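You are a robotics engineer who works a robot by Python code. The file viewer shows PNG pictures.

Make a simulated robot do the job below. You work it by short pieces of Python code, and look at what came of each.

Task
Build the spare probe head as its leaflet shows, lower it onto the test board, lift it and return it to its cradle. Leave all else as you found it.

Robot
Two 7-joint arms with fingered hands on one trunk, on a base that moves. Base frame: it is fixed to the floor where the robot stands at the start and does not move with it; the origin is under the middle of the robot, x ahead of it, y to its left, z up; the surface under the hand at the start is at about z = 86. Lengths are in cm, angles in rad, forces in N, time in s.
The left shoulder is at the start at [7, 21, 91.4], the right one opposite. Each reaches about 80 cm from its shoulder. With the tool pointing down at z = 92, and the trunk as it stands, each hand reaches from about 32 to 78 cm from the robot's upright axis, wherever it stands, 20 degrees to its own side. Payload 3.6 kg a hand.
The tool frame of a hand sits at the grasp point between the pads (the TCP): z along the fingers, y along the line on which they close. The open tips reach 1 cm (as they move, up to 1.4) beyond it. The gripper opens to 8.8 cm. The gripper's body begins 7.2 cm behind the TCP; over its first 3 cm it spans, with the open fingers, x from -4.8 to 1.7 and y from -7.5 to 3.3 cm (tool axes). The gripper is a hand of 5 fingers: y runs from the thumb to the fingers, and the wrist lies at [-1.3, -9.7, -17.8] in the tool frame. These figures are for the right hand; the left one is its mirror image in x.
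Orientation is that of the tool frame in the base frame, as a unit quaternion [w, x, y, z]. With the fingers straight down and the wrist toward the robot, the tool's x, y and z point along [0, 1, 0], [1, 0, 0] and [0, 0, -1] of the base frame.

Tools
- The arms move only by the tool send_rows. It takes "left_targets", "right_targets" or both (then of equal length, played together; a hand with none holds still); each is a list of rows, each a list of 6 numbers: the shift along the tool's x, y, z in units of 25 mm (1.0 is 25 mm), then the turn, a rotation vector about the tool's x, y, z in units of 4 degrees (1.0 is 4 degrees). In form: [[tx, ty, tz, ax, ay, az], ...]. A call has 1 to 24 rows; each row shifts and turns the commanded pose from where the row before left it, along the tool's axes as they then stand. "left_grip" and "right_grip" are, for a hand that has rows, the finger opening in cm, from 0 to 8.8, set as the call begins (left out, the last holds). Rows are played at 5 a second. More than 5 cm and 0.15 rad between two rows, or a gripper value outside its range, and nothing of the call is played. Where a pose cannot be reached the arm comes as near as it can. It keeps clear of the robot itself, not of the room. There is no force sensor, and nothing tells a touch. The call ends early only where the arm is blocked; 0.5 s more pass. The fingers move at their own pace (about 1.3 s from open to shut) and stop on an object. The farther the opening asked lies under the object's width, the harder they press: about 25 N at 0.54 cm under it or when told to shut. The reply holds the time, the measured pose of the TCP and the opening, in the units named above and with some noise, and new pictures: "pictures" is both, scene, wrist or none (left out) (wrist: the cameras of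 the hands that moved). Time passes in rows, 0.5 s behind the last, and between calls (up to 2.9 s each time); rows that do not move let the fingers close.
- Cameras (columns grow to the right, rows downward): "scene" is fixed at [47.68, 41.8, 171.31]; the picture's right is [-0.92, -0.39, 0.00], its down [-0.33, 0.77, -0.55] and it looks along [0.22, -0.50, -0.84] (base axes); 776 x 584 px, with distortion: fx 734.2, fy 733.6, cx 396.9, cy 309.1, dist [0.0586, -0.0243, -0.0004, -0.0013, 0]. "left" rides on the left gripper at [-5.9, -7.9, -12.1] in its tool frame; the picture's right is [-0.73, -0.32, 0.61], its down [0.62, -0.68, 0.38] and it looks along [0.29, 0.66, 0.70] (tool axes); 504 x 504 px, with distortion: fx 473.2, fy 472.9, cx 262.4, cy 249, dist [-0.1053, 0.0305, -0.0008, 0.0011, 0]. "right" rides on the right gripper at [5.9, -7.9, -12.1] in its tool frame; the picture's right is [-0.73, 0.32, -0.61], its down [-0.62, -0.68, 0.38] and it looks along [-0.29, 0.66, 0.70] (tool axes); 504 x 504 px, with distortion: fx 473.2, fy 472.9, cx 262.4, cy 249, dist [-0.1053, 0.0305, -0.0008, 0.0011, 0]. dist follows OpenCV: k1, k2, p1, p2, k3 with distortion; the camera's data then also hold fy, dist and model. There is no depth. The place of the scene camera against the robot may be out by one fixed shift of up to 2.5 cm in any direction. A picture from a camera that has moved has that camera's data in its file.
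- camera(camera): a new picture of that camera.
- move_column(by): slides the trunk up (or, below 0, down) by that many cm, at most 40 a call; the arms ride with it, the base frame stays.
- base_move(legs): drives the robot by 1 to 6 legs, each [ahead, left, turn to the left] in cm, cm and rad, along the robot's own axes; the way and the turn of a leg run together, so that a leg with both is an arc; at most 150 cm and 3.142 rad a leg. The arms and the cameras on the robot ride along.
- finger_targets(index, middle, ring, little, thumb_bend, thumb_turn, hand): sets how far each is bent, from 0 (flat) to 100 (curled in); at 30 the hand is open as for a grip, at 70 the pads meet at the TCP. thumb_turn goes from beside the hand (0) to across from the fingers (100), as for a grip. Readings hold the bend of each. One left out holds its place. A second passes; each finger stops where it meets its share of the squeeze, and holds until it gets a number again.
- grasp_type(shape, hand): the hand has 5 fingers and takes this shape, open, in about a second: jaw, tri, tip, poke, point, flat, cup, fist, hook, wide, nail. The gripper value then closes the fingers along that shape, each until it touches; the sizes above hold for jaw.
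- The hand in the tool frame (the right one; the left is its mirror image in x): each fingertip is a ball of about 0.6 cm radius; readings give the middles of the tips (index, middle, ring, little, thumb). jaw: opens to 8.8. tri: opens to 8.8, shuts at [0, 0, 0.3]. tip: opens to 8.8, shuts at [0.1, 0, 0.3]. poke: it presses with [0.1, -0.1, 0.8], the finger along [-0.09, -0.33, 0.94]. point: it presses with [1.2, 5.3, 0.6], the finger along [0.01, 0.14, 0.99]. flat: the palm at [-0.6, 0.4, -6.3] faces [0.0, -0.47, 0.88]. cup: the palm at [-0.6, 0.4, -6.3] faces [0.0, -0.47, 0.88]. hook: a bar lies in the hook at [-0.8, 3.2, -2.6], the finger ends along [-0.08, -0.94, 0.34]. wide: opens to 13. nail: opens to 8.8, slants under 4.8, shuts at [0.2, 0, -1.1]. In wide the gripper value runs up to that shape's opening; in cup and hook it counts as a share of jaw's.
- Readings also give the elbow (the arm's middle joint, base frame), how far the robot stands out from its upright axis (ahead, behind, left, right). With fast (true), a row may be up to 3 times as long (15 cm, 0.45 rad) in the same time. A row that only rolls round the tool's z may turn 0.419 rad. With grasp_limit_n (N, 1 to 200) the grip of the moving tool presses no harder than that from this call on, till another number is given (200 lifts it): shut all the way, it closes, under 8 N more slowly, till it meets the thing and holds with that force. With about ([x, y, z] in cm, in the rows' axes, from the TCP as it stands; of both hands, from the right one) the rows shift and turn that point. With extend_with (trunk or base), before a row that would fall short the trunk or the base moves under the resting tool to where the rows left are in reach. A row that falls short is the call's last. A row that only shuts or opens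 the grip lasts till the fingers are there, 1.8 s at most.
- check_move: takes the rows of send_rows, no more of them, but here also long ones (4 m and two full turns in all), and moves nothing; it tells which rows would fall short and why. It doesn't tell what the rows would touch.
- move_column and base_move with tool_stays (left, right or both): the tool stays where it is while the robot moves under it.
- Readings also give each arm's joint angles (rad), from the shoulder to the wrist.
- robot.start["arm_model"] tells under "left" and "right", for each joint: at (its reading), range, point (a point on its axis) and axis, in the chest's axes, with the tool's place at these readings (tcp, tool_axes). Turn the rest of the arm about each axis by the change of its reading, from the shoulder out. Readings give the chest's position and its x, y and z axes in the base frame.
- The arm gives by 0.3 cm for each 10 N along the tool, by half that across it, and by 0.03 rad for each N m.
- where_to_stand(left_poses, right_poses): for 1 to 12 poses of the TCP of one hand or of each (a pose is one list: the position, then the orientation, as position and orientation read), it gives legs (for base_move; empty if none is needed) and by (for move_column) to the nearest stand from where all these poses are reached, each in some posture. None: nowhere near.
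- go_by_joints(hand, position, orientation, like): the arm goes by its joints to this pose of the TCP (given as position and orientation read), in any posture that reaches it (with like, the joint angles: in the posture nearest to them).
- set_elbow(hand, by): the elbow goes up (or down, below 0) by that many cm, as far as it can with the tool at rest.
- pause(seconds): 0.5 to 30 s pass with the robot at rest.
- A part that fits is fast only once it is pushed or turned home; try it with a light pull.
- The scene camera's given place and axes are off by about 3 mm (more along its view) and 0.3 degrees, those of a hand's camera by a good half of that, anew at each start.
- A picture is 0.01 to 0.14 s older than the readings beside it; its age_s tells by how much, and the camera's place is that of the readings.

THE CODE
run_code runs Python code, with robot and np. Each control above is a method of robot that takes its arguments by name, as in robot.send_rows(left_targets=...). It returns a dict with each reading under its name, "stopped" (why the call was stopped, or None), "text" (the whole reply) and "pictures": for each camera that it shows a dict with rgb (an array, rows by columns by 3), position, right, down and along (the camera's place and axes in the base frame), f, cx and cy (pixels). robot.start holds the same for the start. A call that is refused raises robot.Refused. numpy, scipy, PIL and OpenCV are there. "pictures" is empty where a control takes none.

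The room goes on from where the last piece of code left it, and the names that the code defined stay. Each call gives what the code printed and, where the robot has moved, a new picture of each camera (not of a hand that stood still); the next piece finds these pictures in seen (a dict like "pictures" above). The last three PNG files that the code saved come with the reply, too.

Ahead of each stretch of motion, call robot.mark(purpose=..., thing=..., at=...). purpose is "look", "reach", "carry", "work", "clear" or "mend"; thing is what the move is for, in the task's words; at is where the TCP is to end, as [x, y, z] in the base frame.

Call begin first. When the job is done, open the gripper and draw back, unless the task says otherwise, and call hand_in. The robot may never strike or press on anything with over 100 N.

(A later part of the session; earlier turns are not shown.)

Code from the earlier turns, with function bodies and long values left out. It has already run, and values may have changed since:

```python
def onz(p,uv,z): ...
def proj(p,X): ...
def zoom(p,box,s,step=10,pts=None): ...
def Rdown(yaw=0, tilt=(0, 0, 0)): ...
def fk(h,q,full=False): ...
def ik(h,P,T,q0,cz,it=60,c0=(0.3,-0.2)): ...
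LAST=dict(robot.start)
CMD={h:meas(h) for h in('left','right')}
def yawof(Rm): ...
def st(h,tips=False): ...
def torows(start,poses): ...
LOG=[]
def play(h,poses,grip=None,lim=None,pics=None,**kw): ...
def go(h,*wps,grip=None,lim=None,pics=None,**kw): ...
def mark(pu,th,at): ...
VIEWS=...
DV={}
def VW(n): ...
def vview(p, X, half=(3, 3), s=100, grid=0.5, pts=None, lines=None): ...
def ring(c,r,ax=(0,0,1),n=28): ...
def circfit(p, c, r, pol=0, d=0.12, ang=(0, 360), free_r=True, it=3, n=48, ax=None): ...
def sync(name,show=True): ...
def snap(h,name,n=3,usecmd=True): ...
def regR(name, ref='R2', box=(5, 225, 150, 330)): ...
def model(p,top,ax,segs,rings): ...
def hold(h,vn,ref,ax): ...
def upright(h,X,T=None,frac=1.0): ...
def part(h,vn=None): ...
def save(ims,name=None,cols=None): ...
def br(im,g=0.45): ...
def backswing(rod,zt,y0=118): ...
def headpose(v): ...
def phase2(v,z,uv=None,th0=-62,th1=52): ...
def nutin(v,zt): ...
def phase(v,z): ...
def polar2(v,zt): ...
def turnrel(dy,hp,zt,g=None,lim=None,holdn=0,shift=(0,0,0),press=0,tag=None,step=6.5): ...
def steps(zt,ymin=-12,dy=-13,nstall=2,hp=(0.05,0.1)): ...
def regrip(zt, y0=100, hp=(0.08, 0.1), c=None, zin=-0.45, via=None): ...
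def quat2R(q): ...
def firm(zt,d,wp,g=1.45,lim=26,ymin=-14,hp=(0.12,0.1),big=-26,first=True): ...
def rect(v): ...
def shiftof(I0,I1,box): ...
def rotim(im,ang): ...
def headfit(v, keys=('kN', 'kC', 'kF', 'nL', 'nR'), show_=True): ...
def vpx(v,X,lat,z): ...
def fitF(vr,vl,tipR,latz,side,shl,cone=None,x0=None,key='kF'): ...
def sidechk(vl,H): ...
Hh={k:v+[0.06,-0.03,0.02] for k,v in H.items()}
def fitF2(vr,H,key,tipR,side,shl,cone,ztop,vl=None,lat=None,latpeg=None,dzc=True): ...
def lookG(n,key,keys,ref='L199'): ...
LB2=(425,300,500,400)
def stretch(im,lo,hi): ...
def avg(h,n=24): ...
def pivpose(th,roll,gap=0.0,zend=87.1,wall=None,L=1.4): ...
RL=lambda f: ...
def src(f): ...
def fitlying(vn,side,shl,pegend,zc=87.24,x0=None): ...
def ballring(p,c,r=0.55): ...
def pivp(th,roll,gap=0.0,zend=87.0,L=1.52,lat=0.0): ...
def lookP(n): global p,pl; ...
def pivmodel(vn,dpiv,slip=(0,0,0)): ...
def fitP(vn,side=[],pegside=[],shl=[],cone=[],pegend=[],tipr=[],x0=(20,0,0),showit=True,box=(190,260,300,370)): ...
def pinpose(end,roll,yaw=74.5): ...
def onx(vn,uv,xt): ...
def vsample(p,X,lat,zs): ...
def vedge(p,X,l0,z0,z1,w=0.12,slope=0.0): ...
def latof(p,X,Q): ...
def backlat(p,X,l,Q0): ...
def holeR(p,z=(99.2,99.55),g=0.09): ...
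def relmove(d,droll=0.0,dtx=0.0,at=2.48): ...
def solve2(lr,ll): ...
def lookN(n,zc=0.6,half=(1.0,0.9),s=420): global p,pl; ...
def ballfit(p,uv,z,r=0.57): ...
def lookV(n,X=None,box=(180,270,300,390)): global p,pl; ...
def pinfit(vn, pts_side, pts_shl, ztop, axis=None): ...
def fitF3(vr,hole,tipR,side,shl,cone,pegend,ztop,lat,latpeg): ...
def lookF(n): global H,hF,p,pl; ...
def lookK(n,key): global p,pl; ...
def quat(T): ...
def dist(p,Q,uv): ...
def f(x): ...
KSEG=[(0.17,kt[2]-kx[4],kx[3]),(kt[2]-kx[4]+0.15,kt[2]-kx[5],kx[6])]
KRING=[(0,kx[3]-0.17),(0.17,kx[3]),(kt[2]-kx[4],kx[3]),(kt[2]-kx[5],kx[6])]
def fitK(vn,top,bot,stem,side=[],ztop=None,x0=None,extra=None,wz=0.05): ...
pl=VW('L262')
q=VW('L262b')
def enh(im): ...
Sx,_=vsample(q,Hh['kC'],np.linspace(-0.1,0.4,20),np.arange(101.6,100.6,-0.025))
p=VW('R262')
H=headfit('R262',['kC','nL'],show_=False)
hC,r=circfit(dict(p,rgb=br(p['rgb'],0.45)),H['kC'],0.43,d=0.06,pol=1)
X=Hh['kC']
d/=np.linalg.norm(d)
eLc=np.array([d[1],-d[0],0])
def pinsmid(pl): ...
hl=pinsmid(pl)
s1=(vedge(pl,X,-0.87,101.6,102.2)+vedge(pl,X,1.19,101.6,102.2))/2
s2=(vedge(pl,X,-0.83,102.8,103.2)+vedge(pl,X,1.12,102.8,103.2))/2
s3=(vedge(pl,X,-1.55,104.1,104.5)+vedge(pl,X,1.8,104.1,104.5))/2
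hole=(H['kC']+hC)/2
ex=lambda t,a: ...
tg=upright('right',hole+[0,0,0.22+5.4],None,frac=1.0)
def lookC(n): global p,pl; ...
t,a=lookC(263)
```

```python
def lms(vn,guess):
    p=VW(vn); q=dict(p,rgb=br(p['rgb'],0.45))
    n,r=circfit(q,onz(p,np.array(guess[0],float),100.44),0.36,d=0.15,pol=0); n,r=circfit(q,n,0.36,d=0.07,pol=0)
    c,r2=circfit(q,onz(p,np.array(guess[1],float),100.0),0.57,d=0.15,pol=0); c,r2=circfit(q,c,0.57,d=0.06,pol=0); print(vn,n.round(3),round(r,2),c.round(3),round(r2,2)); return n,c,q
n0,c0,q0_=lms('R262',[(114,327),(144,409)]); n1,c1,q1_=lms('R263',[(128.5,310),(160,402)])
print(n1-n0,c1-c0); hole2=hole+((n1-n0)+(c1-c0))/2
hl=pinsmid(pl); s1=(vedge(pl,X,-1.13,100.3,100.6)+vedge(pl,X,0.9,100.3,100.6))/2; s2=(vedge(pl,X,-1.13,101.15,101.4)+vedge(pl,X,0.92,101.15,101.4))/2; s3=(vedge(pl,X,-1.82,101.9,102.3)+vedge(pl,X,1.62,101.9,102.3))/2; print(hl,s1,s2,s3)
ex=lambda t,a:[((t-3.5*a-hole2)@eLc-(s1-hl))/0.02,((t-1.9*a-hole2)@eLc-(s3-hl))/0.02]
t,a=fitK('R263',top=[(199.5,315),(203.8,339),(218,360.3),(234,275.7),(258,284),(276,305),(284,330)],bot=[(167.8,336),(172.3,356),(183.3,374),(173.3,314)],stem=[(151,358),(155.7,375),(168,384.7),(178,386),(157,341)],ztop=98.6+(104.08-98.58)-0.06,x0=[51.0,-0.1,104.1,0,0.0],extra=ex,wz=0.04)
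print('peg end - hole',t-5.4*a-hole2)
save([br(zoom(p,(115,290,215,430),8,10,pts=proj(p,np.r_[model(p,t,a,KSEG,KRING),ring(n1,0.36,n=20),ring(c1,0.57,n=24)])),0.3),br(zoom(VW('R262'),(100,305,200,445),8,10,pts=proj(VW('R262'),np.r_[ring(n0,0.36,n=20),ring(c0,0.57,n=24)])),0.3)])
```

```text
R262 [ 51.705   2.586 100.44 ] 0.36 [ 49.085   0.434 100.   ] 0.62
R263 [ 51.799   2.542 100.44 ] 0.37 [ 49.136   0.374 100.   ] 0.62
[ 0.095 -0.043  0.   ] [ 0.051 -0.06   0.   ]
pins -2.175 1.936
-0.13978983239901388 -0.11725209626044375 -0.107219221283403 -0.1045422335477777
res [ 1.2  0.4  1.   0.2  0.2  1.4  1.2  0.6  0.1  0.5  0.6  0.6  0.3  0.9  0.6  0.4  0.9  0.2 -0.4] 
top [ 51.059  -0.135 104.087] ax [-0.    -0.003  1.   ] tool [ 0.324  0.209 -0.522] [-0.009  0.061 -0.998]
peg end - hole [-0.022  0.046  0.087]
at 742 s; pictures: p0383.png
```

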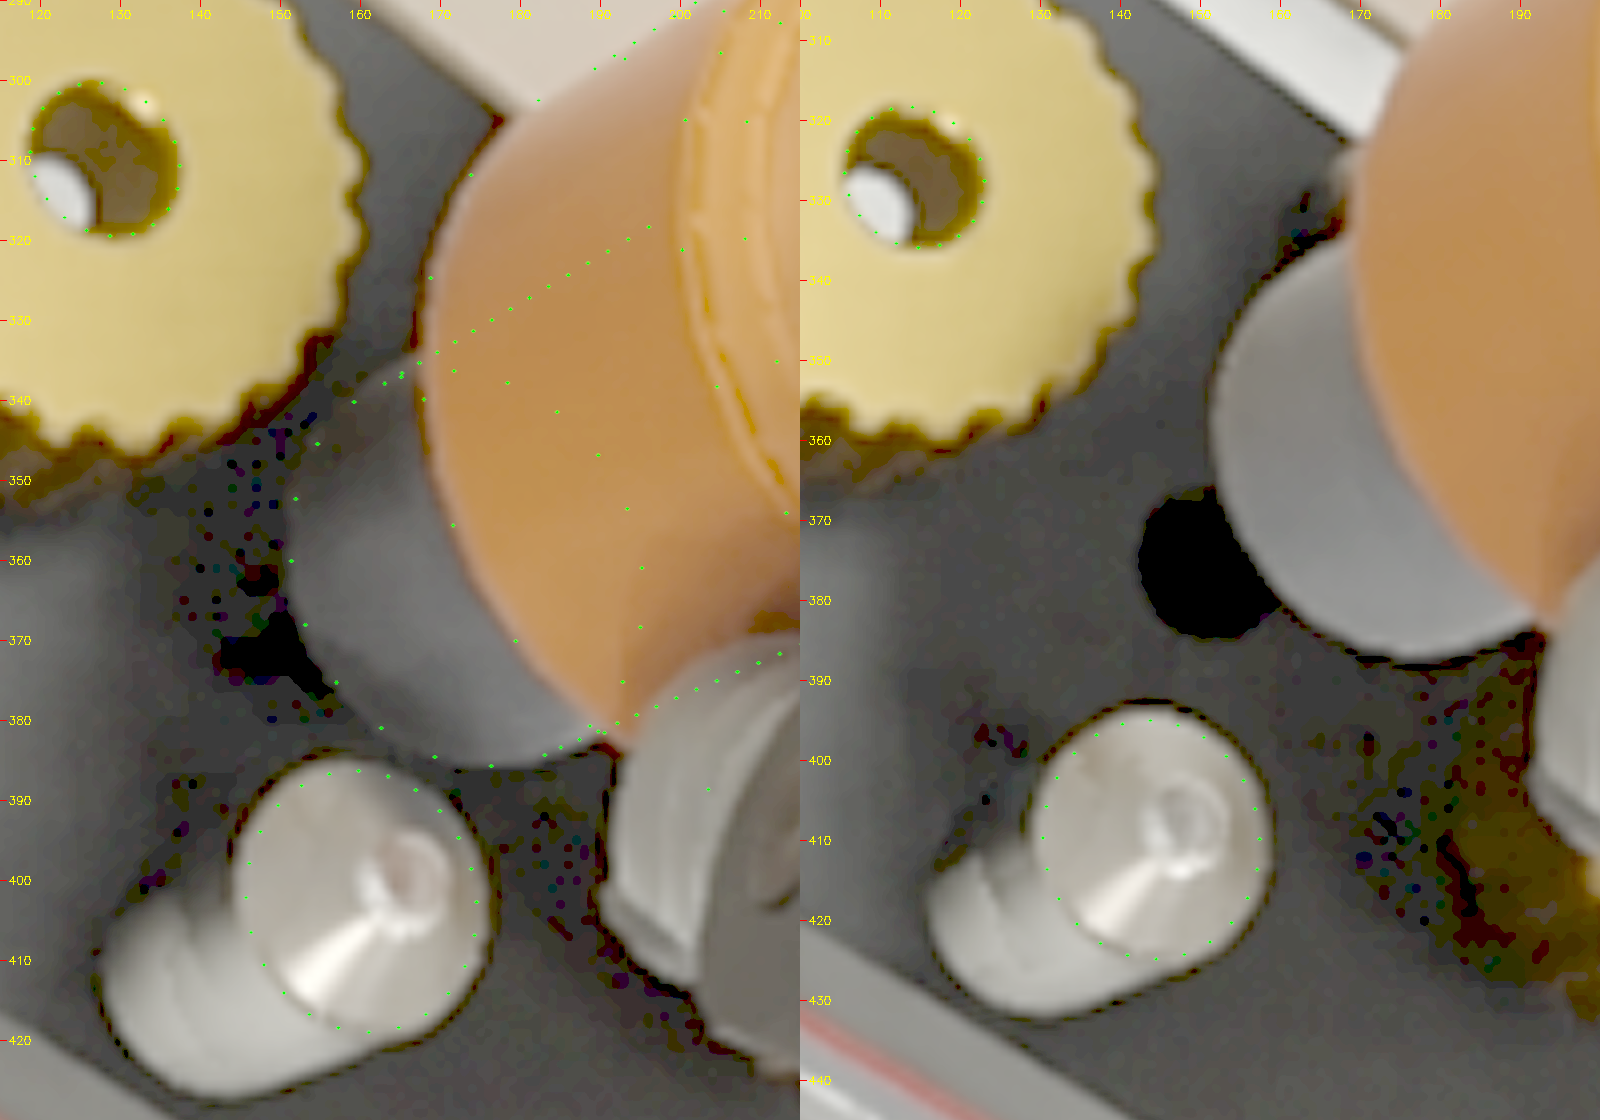

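```python
hold('right','R263',t,a); c,Tc=CMD['right']; mark('work','orange knob into the centre hole',c+[0,0,-0.5])
play('right',[(c+[0.01,-0.05,-0.03],Tc),(c+[0.015,-0.055,-0.2],Tc),(c+[0.015,-0.055,-0.38],Tc),(c+[0.015,-0.055,-0.52],Tc)]); st('right',True); t,a=lookC(264)
```

```text
held (array([ 0.324,  0.209, -0.522]), array([-0.009,  0.061, -0.998]))
right t 743.3 p [ 50.83  -0.65 103.17] yaw -15.5 err [-0.402  0.027  0.177] rot [-0.03  0.21 -0.07] w 2.83 q [2.463, 0.164, -2.149, 1.803, 1.658, -1.18, 1.761] cz 107.34
  tips [[0.8, 2.04, 0.28], [-0.63, 1.94, 0.33], [-2.11, -0.44, -5.27], [-3.08, -0.58, -5.73], [0.01, -2.05, 0.27]] bend [57.0, 58.0, 100.0, 100.0, 57.0, 100.0]
shift -1.88 -0.85 q 0.96
at 743 s; pictures: scene, right, p0384.png
```

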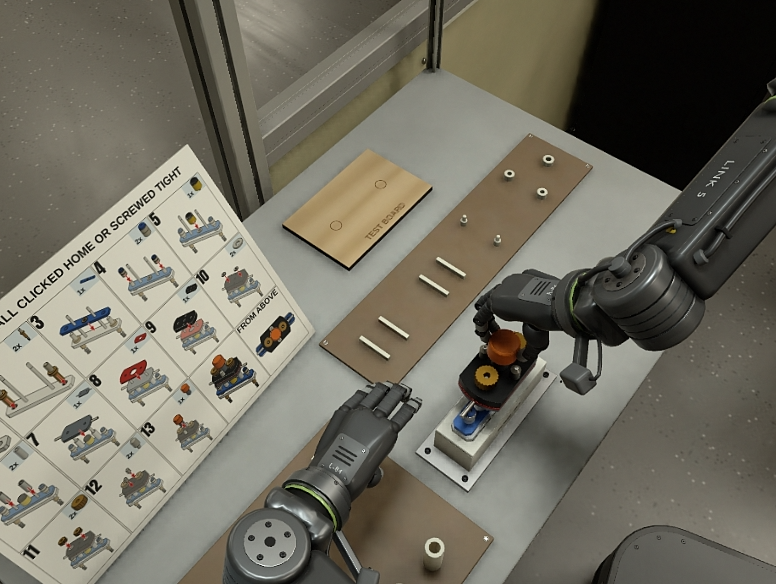

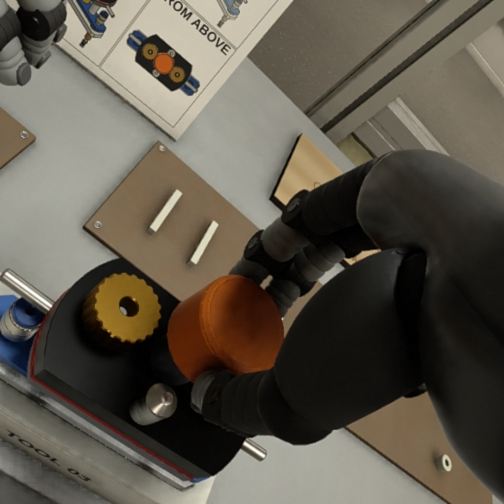

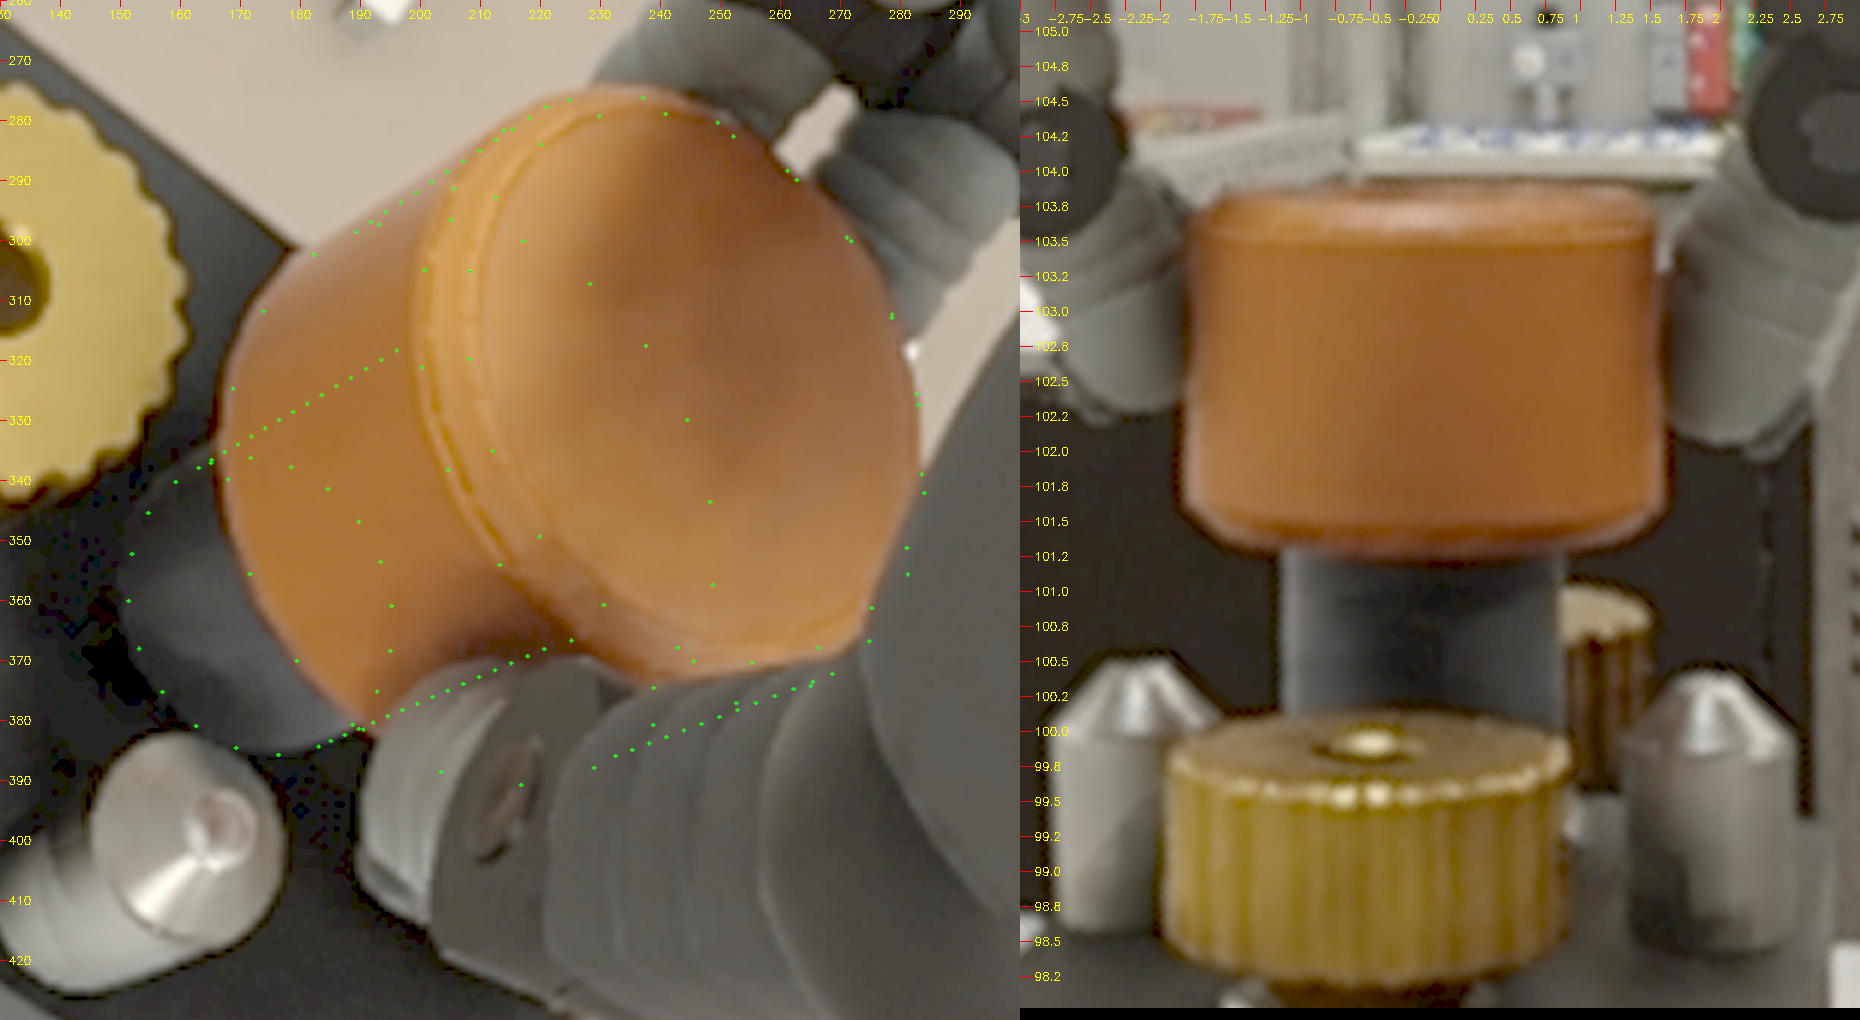

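```python
c,Tc=CMD['right']
play('right',[(c+[0.0,0.02,-0.14],Tc),(c+[0.0,0.03,-0.28],Tc),(c+[0.0,0.04,-0.4],Tc)]); st('right',True); t,a=lookC(265)
```

```text
right t 744.5 p [ 50.85  -0.55 102.75] yaw -15.7 err [-0.382  0.087  0.157] rot [-0.05  0.04 -0.23] w 2.88 q [2.457, 0.159, -2.15, 1.808, 1.651, -1.176, 1.775] cz 107.34
  tips [[0.74, 2.09, 0.27], [-0.78, 1.86, 0.35], [-2.08, -0.46, -5.01], [-3.06, -0.57, -5.63], [-0.09, -2.02, 0.18]] bend [56.0, 58.0, 99.0, 100.0, 57.0, 100.0]
shift -1.93 -0.24 q 0.95
at 745 s; pictures: scene, right, p0385.png
```

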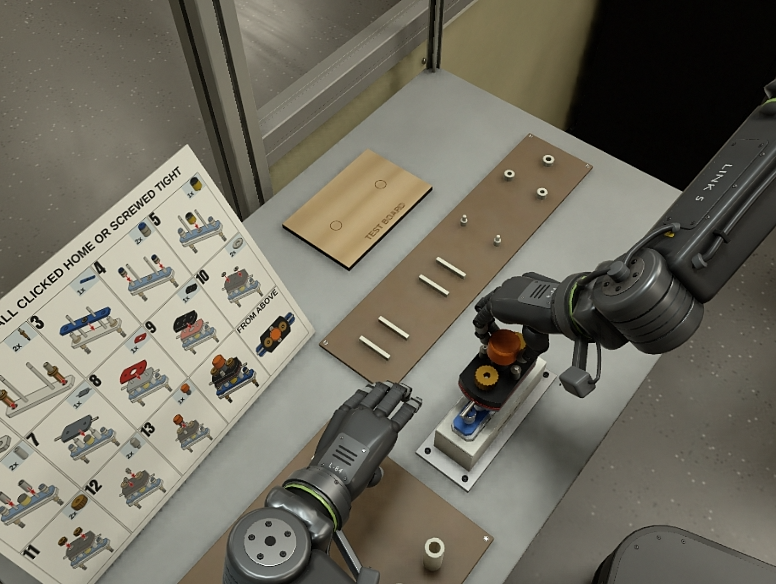

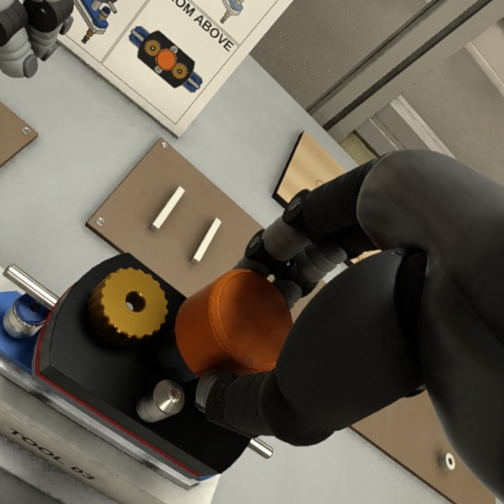

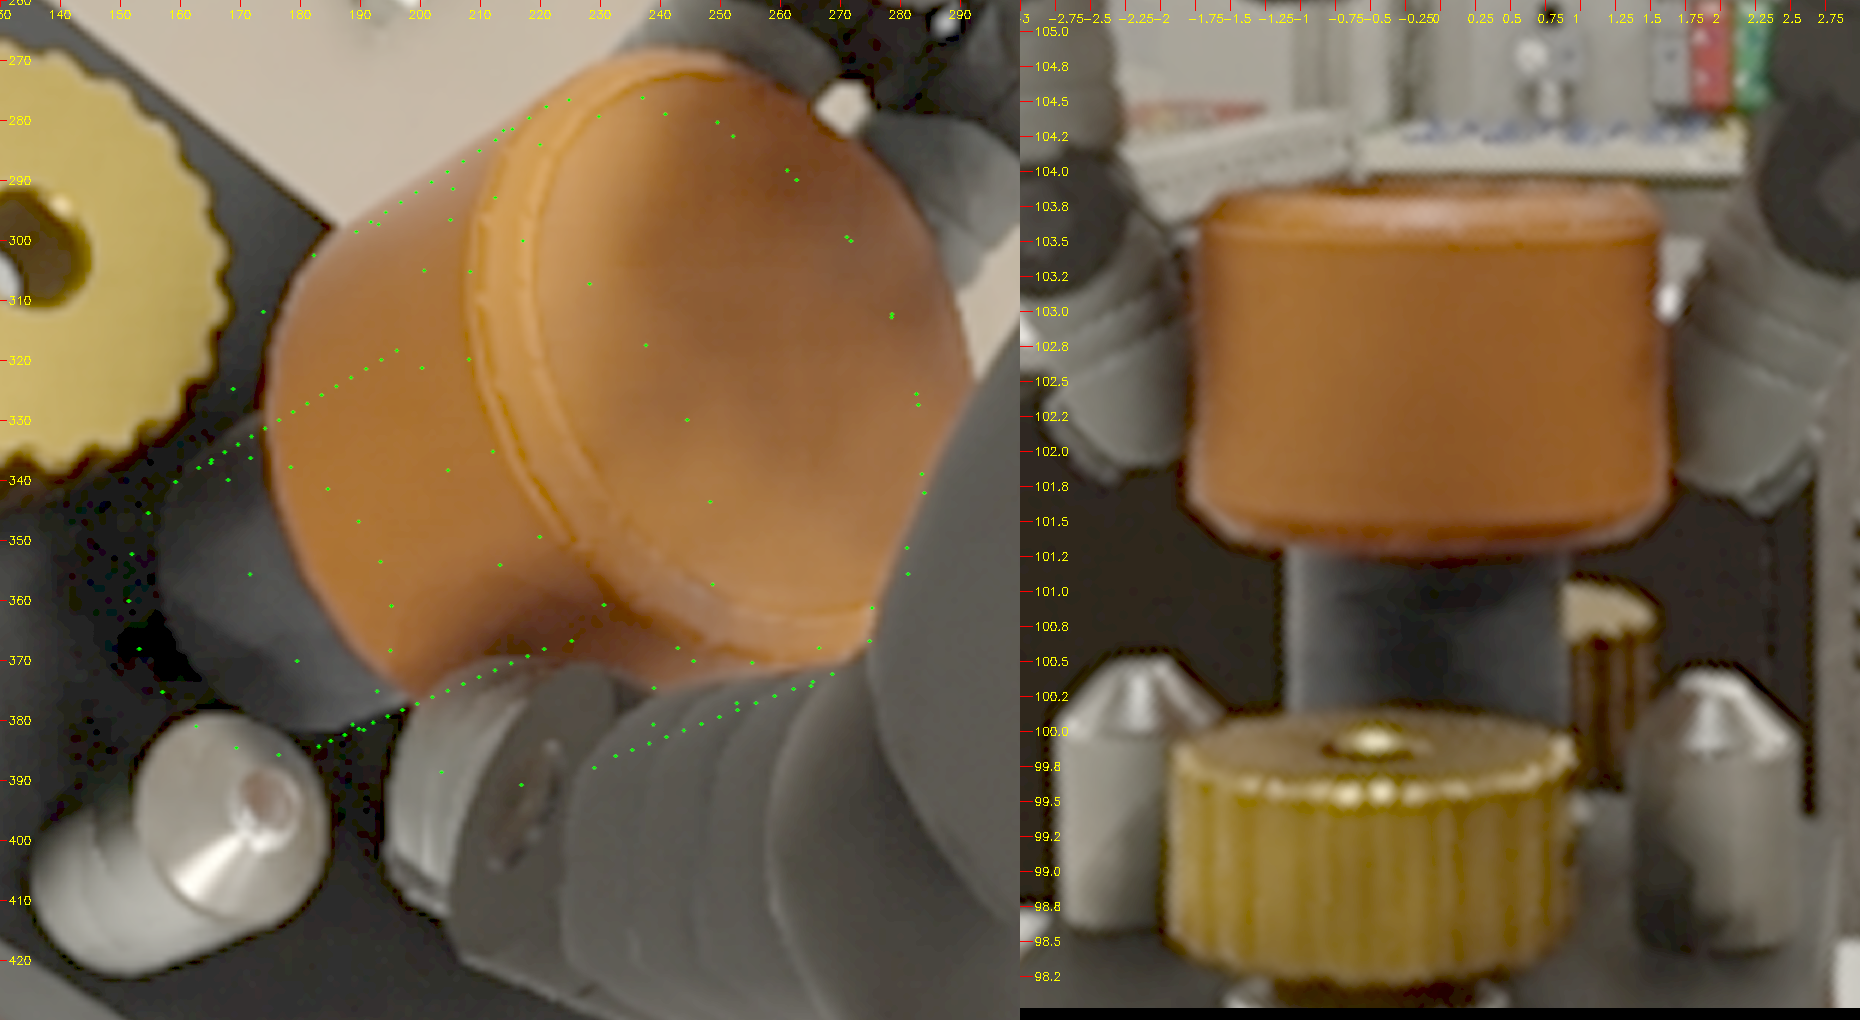

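```python
c,Tc=CMD['right']; mark('reach','top of the orange knob',c+[0,0.35,1.9])
play('right',[(c+[0,0,0.1],Tc)]*2,grip=3.7,lim=30)
cK=c+np.r_[(Tc@np.array([0.36,0.03,0]))[:2],0]
go('right',(c+[0,0,1.9],Tc),(cK+[0,0,2.45],Tc),v=1.0,acc=0.6,blend=0.3)
play('right',[CMD['right']]*3,grip=0.3); st('right',True)
def lookC2(n):
    global p,pl
    snap('right',f'R{n}',8); snap('left',f'L{n}',12,usecmd=False); regR(f'L{n}',ref='L199',box=LB2); DV[f'R{n}']=DV['R191'].copy(); p=VW(f'R{n}'); pl=VW(f'L{n}')
    save([br(zoom(p,(110,270,300,450),5.5,10),0.5),br(vview(pl,Hh['kC']+[0,0,3.5],(3.0,3.6),140,0.25),0.45)])
lookC2(266)
```

```text
right t 748.9 p [ 50.89  -0.24 105.1 ] yaw -15.5 err [-0.467  0.058  0.057] rot [ 0.04  0.11 -0.07] w 0.39 q [2.485, 0.155, -2.128, 1.761, 1.705, -1.203, 1.712] cz 107.39
  tips [[0.69, 0.69, 0.26], [-0.76, 0.7, 0.27], [-2.09, -0.64, -4.74], [-3.0, -0.72, -5.32], [0.01, -0.59, 0.11]] bend [69.0, 70.0, 96.0, 97.0, 68.0, 100.0]
shift -1.08 -0.74 q 0.94
at 749 s; pictures: scene, right, p0386.png
```

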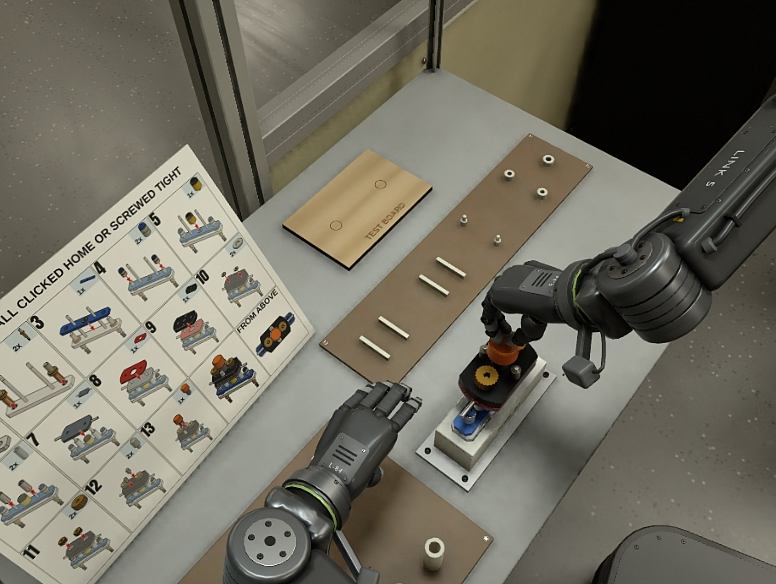

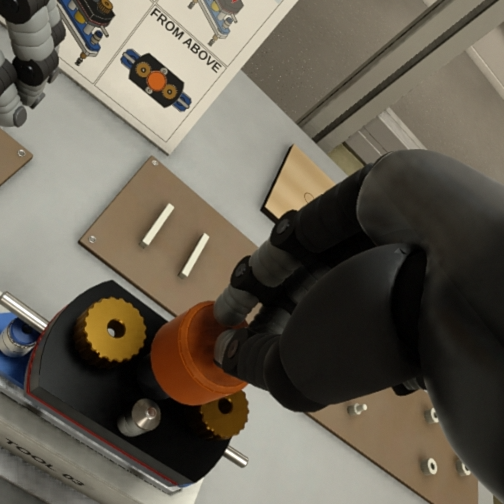

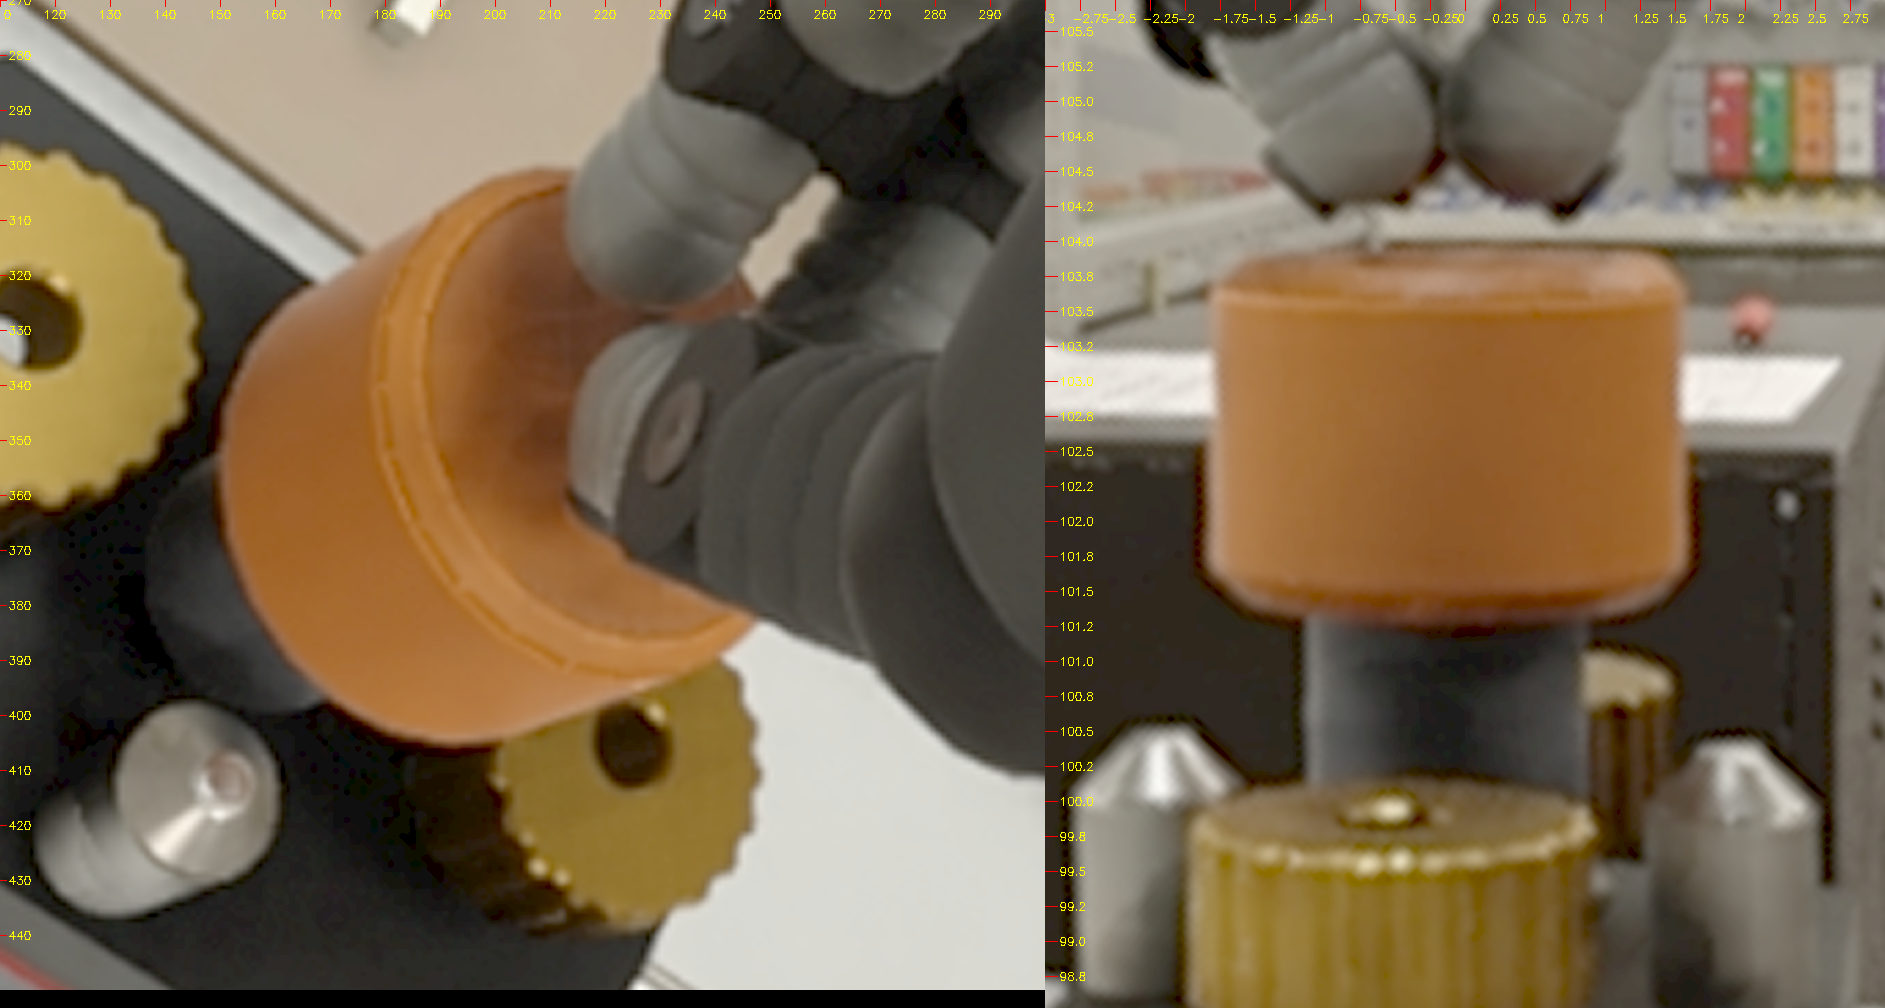

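```python
c,Tc=CMD['right']; cK=c.copy(); mark('work','orange knob, press home',cK+[0,0,-1.2])
play('right',[(cK+[0.0,0,-z],Tc) for z in (0.25,0.5,0.75,1.0,1.2)]); st('right',True); lookC2(267)
```

```text
right t 750.2 p [ 50.68  -0.06 104.99] yaw -15.4 err [-0.677  0.238  1.147] rot [ 0.17 -0.07  0.09] w 0.3 q [2.475, 0.155, -2.129, 1.761, 1.695, -1.197, 1.719] cz 107.54
  tips [[0.69, 0.69, 0.26], [-0.63, 0.63, 0.3], [-2.08, -0.69, -4.67], [-3.0, -0.69, -5.21], [0.01, -0.59, 0.11]] bend [68.0, 69.0, 95.0, 97.0, 68.0, 100.0]
shift -3.68 2.72 q 0.95
at 750 s; pictures: scene, p0387.png
```

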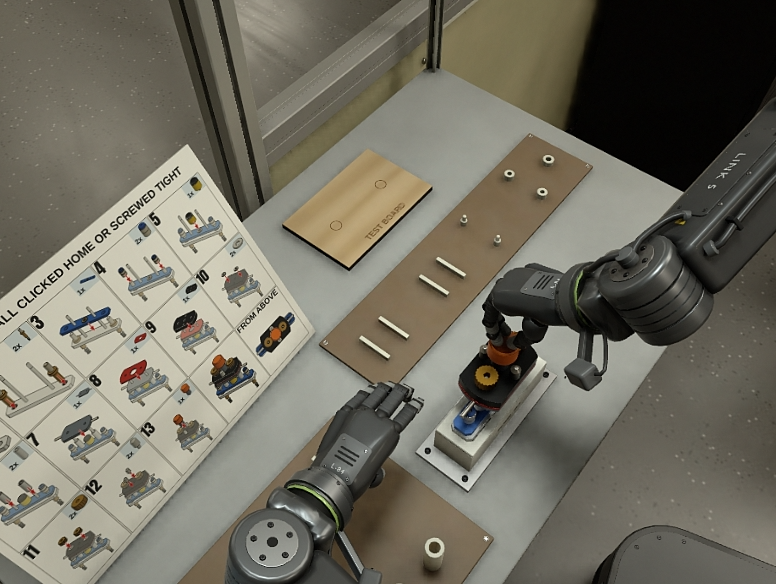

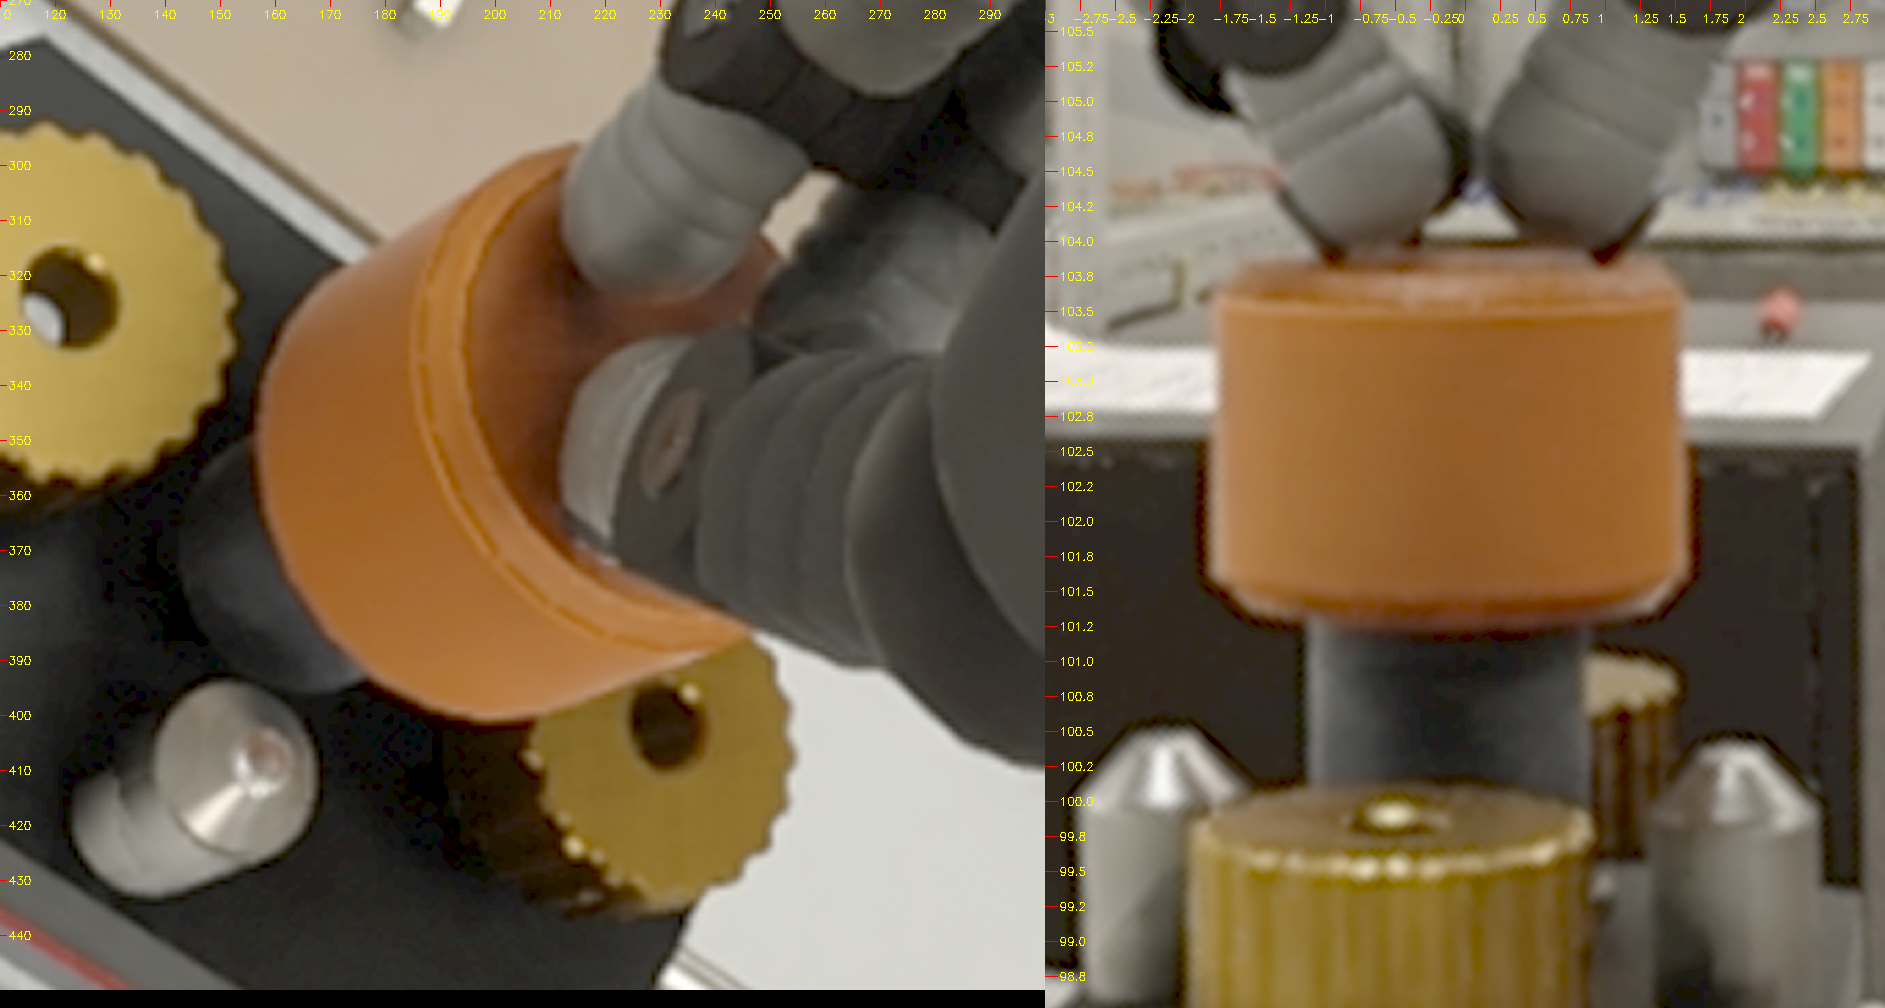

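```python
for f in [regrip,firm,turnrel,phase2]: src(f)
t0=VIEWS['L118'][1]['last']['time']; t1=VIEWS['L140'][1]['last']['time'] if 'L140' in VIEWS else VIEWS['L141'][1]['last']['time']
for l in LOG:
    if l[0]=='right' and t0<=l[2]['time']<=t1: print(l[2]['time'],l[1][0].round(2),'yaw %.0f'%yawof(l[1][1]),l[2]['right_gripper_width'],l[2]['right_shape'],l[2]['right_joint angles'][6])
print([(n,VIEWS[f'L{n}'][1]['last']['time']) for n in range(118,140) if f'L{n}' in VIEWS])
```

```text
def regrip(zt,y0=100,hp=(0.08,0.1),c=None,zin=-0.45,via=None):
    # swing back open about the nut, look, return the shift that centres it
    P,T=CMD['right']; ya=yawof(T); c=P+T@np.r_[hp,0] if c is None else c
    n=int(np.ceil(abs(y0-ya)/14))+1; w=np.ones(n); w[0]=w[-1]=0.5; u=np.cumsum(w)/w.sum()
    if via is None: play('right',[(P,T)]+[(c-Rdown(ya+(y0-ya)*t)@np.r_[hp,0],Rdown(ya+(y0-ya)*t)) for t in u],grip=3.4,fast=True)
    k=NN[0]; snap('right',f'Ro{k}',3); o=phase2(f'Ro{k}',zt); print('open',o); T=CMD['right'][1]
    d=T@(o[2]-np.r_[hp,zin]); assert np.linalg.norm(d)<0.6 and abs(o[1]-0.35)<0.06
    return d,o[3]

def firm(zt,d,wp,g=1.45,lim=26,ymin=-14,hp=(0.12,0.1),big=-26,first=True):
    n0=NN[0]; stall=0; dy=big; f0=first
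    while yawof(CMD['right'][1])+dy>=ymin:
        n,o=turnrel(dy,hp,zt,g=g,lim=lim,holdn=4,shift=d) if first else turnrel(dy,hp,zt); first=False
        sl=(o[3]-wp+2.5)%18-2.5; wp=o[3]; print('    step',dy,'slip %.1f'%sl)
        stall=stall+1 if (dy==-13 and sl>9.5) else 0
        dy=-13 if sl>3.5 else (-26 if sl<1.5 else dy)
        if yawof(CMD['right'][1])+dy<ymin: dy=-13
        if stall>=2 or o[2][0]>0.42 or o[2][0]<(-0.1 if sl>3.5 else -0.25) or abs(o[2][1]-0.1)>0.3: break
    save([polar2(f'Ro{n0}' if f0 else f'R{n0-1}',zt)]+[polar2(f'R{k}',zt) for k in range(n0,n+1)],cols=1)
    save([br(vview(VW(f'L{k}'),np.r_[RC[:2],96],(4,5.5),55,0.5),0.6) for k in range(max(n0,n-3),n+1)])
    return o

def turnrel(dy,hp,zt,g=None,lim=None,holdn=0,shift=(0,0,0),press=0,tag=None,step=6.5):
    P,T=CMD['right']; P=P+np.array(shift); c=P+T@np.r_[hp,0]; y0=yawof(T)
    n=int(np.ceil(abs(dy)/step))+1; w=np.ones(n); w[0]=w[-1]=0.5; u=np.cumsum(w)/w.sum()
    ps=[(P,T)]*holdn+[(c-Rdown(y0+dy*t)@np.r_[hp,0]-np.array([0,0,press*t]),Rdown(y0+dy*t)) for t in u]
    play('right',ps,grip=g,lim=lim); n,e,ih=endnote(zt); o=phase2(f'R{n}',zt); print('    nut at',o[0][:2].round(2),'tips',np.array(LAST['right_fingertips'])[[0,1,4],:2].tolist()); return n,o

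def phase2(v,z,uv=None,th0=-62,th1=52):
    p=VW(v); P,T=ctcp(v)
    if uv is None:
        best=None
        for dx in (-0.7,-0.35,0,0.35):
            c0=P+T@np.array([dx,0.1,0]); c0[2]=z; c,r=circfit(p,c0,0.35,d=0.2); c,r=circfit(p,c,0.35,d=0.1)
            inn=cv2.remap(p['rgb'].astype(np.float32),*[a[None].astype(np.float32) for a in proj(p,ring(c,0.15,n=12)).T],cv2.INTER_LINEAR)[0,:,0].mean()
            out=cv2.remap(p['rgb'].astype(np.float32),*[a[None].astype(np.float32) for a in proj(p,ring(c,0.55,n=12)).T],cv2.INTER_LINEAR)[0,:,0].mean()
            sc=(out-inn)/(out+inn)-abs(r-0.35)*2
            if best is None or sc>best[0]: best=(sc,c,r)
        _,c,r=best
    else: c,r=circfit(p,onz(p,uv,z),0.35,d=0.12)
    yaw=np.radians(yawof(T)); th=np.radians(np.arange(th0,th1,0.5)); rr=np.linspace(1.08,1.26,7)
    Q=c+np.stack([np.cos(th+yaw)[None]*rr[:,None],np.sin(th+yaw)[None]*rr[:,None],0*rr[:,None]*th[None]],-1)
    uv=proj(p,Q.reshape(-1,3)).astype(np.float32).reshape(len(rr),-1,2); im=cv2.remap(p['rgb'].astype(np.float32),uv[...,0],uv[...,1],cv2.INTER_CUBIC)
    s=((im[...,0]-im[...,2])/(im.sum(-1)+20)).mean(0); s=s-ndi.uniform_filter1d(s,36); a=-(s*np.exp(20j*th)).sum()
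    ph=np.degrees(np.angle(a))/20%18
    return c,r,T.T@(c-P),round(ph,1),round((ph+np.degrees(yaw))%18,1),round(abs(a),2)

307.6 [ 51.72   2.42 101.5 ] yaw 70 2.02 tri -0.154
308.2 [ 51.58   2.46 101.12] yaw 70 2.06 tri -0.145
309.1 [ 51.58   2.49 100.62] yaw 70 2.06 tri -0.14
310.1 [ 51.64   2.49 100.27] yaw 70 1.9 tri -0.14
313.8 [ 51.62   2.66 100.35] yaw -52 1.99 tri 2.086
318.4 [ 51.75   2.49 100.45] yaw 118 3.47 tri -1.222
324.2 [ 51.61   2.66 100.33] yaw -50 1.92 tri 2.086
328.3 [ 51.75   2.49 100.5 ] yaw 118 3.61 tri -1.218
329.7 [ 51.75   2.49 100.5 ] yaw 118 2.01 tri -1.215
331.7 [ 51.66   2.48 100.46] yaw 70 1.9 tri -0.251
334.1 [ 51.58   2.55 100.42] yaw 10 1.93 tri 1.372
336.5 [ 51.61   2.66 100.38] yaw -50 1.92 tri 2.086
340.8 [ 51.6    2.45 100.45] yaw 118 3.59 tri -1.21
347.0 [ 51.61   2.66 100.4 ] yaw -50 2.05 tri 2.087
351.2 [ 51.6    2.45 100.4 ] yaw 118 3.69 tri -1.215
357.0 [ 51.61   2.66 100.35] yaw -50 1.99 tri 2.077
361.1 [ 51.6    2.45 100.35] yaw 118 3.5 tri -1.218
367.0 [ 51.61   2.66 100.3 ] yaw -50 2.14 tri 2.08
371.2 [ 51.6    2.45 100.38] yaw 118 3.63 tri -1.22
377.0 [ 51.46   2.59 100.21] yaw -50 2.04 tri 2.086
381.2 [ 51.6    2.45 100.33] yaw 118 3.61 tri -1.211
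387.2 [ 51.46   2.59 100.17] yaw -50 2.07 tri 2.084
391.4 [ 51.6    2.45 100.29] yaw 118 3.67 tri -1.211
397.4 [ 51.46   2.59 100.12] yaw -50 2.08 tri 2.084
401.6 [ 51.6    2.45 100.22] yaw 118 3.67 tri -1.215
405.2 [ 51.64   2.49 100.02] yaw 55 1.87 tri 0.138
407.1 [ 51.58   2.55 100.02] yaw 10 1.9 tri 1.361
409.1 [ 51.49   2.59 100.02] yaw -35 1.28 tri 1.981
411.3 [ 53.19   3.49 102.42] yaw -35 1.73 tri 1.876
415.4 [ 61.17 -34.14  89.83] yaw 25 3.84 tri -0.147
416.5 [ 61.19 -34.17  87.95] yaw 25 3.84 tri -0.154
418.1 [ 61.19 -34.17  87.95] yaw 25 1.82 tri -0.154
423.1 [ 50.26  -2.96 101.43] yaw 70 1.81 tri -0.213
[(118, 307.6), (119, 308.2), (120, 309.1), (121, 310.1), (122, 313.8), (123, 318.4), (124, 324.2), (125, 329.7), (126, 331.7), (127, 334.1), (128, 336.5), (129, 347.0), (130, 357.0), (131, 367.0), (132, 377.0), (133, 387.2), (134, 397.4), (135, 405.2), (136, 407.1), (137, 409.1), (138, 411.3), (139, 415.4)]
at 750 s; pictures: none, as the robot has not moved
```

```python
kz=102.85; q0=np.array(LAST['right_joint angles'])
for sgn,end in ((1,215),(-1,-125)):
    q=q0.copy()
    for y in np.arange(-15,end,sgn*15):
        q,ok=ik('right',np.array([50.9,-0.09,kz]),Rdown(y),q,107.3,100,c0=(0.53,0.03)); _,_,pts,_=fk('right',q,True); print(y,ok,q.round(2),(pts[3]+[0.5,0,107.2]).round(0))
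        if not ok: break
c,Tc=CMD['right']; P0=np.r_[c[:2],kz]
for ys in (list(range(0,196,15)),list(range(-25,-115,-10))):
    r=robot.check_move(right_targets=torows(CMD['right'],[(c+[0,0,1.4],Tc)]+[(P0,Rdown(y)) for y in ys])); print(ys,r['text'].split('\n')[0][:300])
```

```text
-15 True [ 2.43  0.17 -2.13  1.76  1.71 -1.18  1.7 ] [ 28. -24. 130.]
0 True [ 2.41  0.26 -2.11  1.82  1.65 -1.06  1.49] [ 29. -27. 129.]
15 True [ 2.36  0.36 -2.07  1.85  1.63 -0.95  1.22] [ 29. -29. 127.]
30 True [ 2.3   0.44 -2.02  1.84  1.69 -0.86  0.88] [ 30. -32. 126.]
45 True [ 2.21  0.5  -1.95  1.79  1.82 -0.83  0.49] [ 31. -33. 123.]
60 True [ 2.1   0.53 -1.84  1.71  1.97 -0.88  0.08] [ 32. -34. 121.]
75 True [ 1.99  0.53 -1.73  1.61  2.11 -0.99 -0.3 ] [ 33. -34. 118.]
90 True [ 1.91  0.48 -1.64  1.48  2.23 -1.14 -0.63] [ 34. -33. 117.]
105 True [ 1.85  0.42 -1.58  1.34  2.3  -1.32 -0.92] [ 35. -31. 115.]
120 True [ 1.99  0.3  -1.86  1.18  2.62 -1.4  -1.32] [ 35. -27. 119.]
135 False [ 2.13  0.23 -2.11  1.19  2.85 -1.4  -1.66] [ 34. -25. 122.]
-15 True [ 2.43  0.17 -2.13  1.76  1.71 -1.18  1.7 ] [ 28. -24. 130.]
-30 True [ 2.44  0.07 -2.16  1.67  1.81 -1.3   1.88] [ 28. -21. 130.]
-45 True [ 2.45 -0.03 -2.21  1.56  1.95 -1.4   2.03] [ 28. -18. 130.]
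-60 True [ 2.53 -0.22 -2.41  1.43  2.24 -1.4   2.08] [ 26. -12. 130.]
-75 False [ 2.58 -0.33 -2.56  1.37  2.48 -1.4   2.17] [ 25.  -9. 130.]
[0, 15, 30, 45, 60, 75, 90, 105, 120, 135, 150, 165, 180, 195] right hand would fall short: row 11, 12, 13, 14, 15 (row 11: joint 5, 6 at its end (1 is at the shoulder); short by 0.1 cm and 0.192 rad; no clear posture reaches the last pose from here; it does with the base 10.0 cm ahead and 0.0 to the left and the trunk moved by 30.0; it does with the tool turne
[-25, -35, -45, -55, -65, -75, -85, -95, -105] right hand would fall short: row 7, 8, 9, 10 (row 7: the arm would meet the robot's body; short by 0.0 cm and 0.192 rad; no clear posture reaches the last pose from here; it does with the base 7.1 cm ahead and 7.1 to the left and the trunk moved by 15.0; it does with the tool turned by [0.506, -0.14
at 750 s; pictures: scene
```

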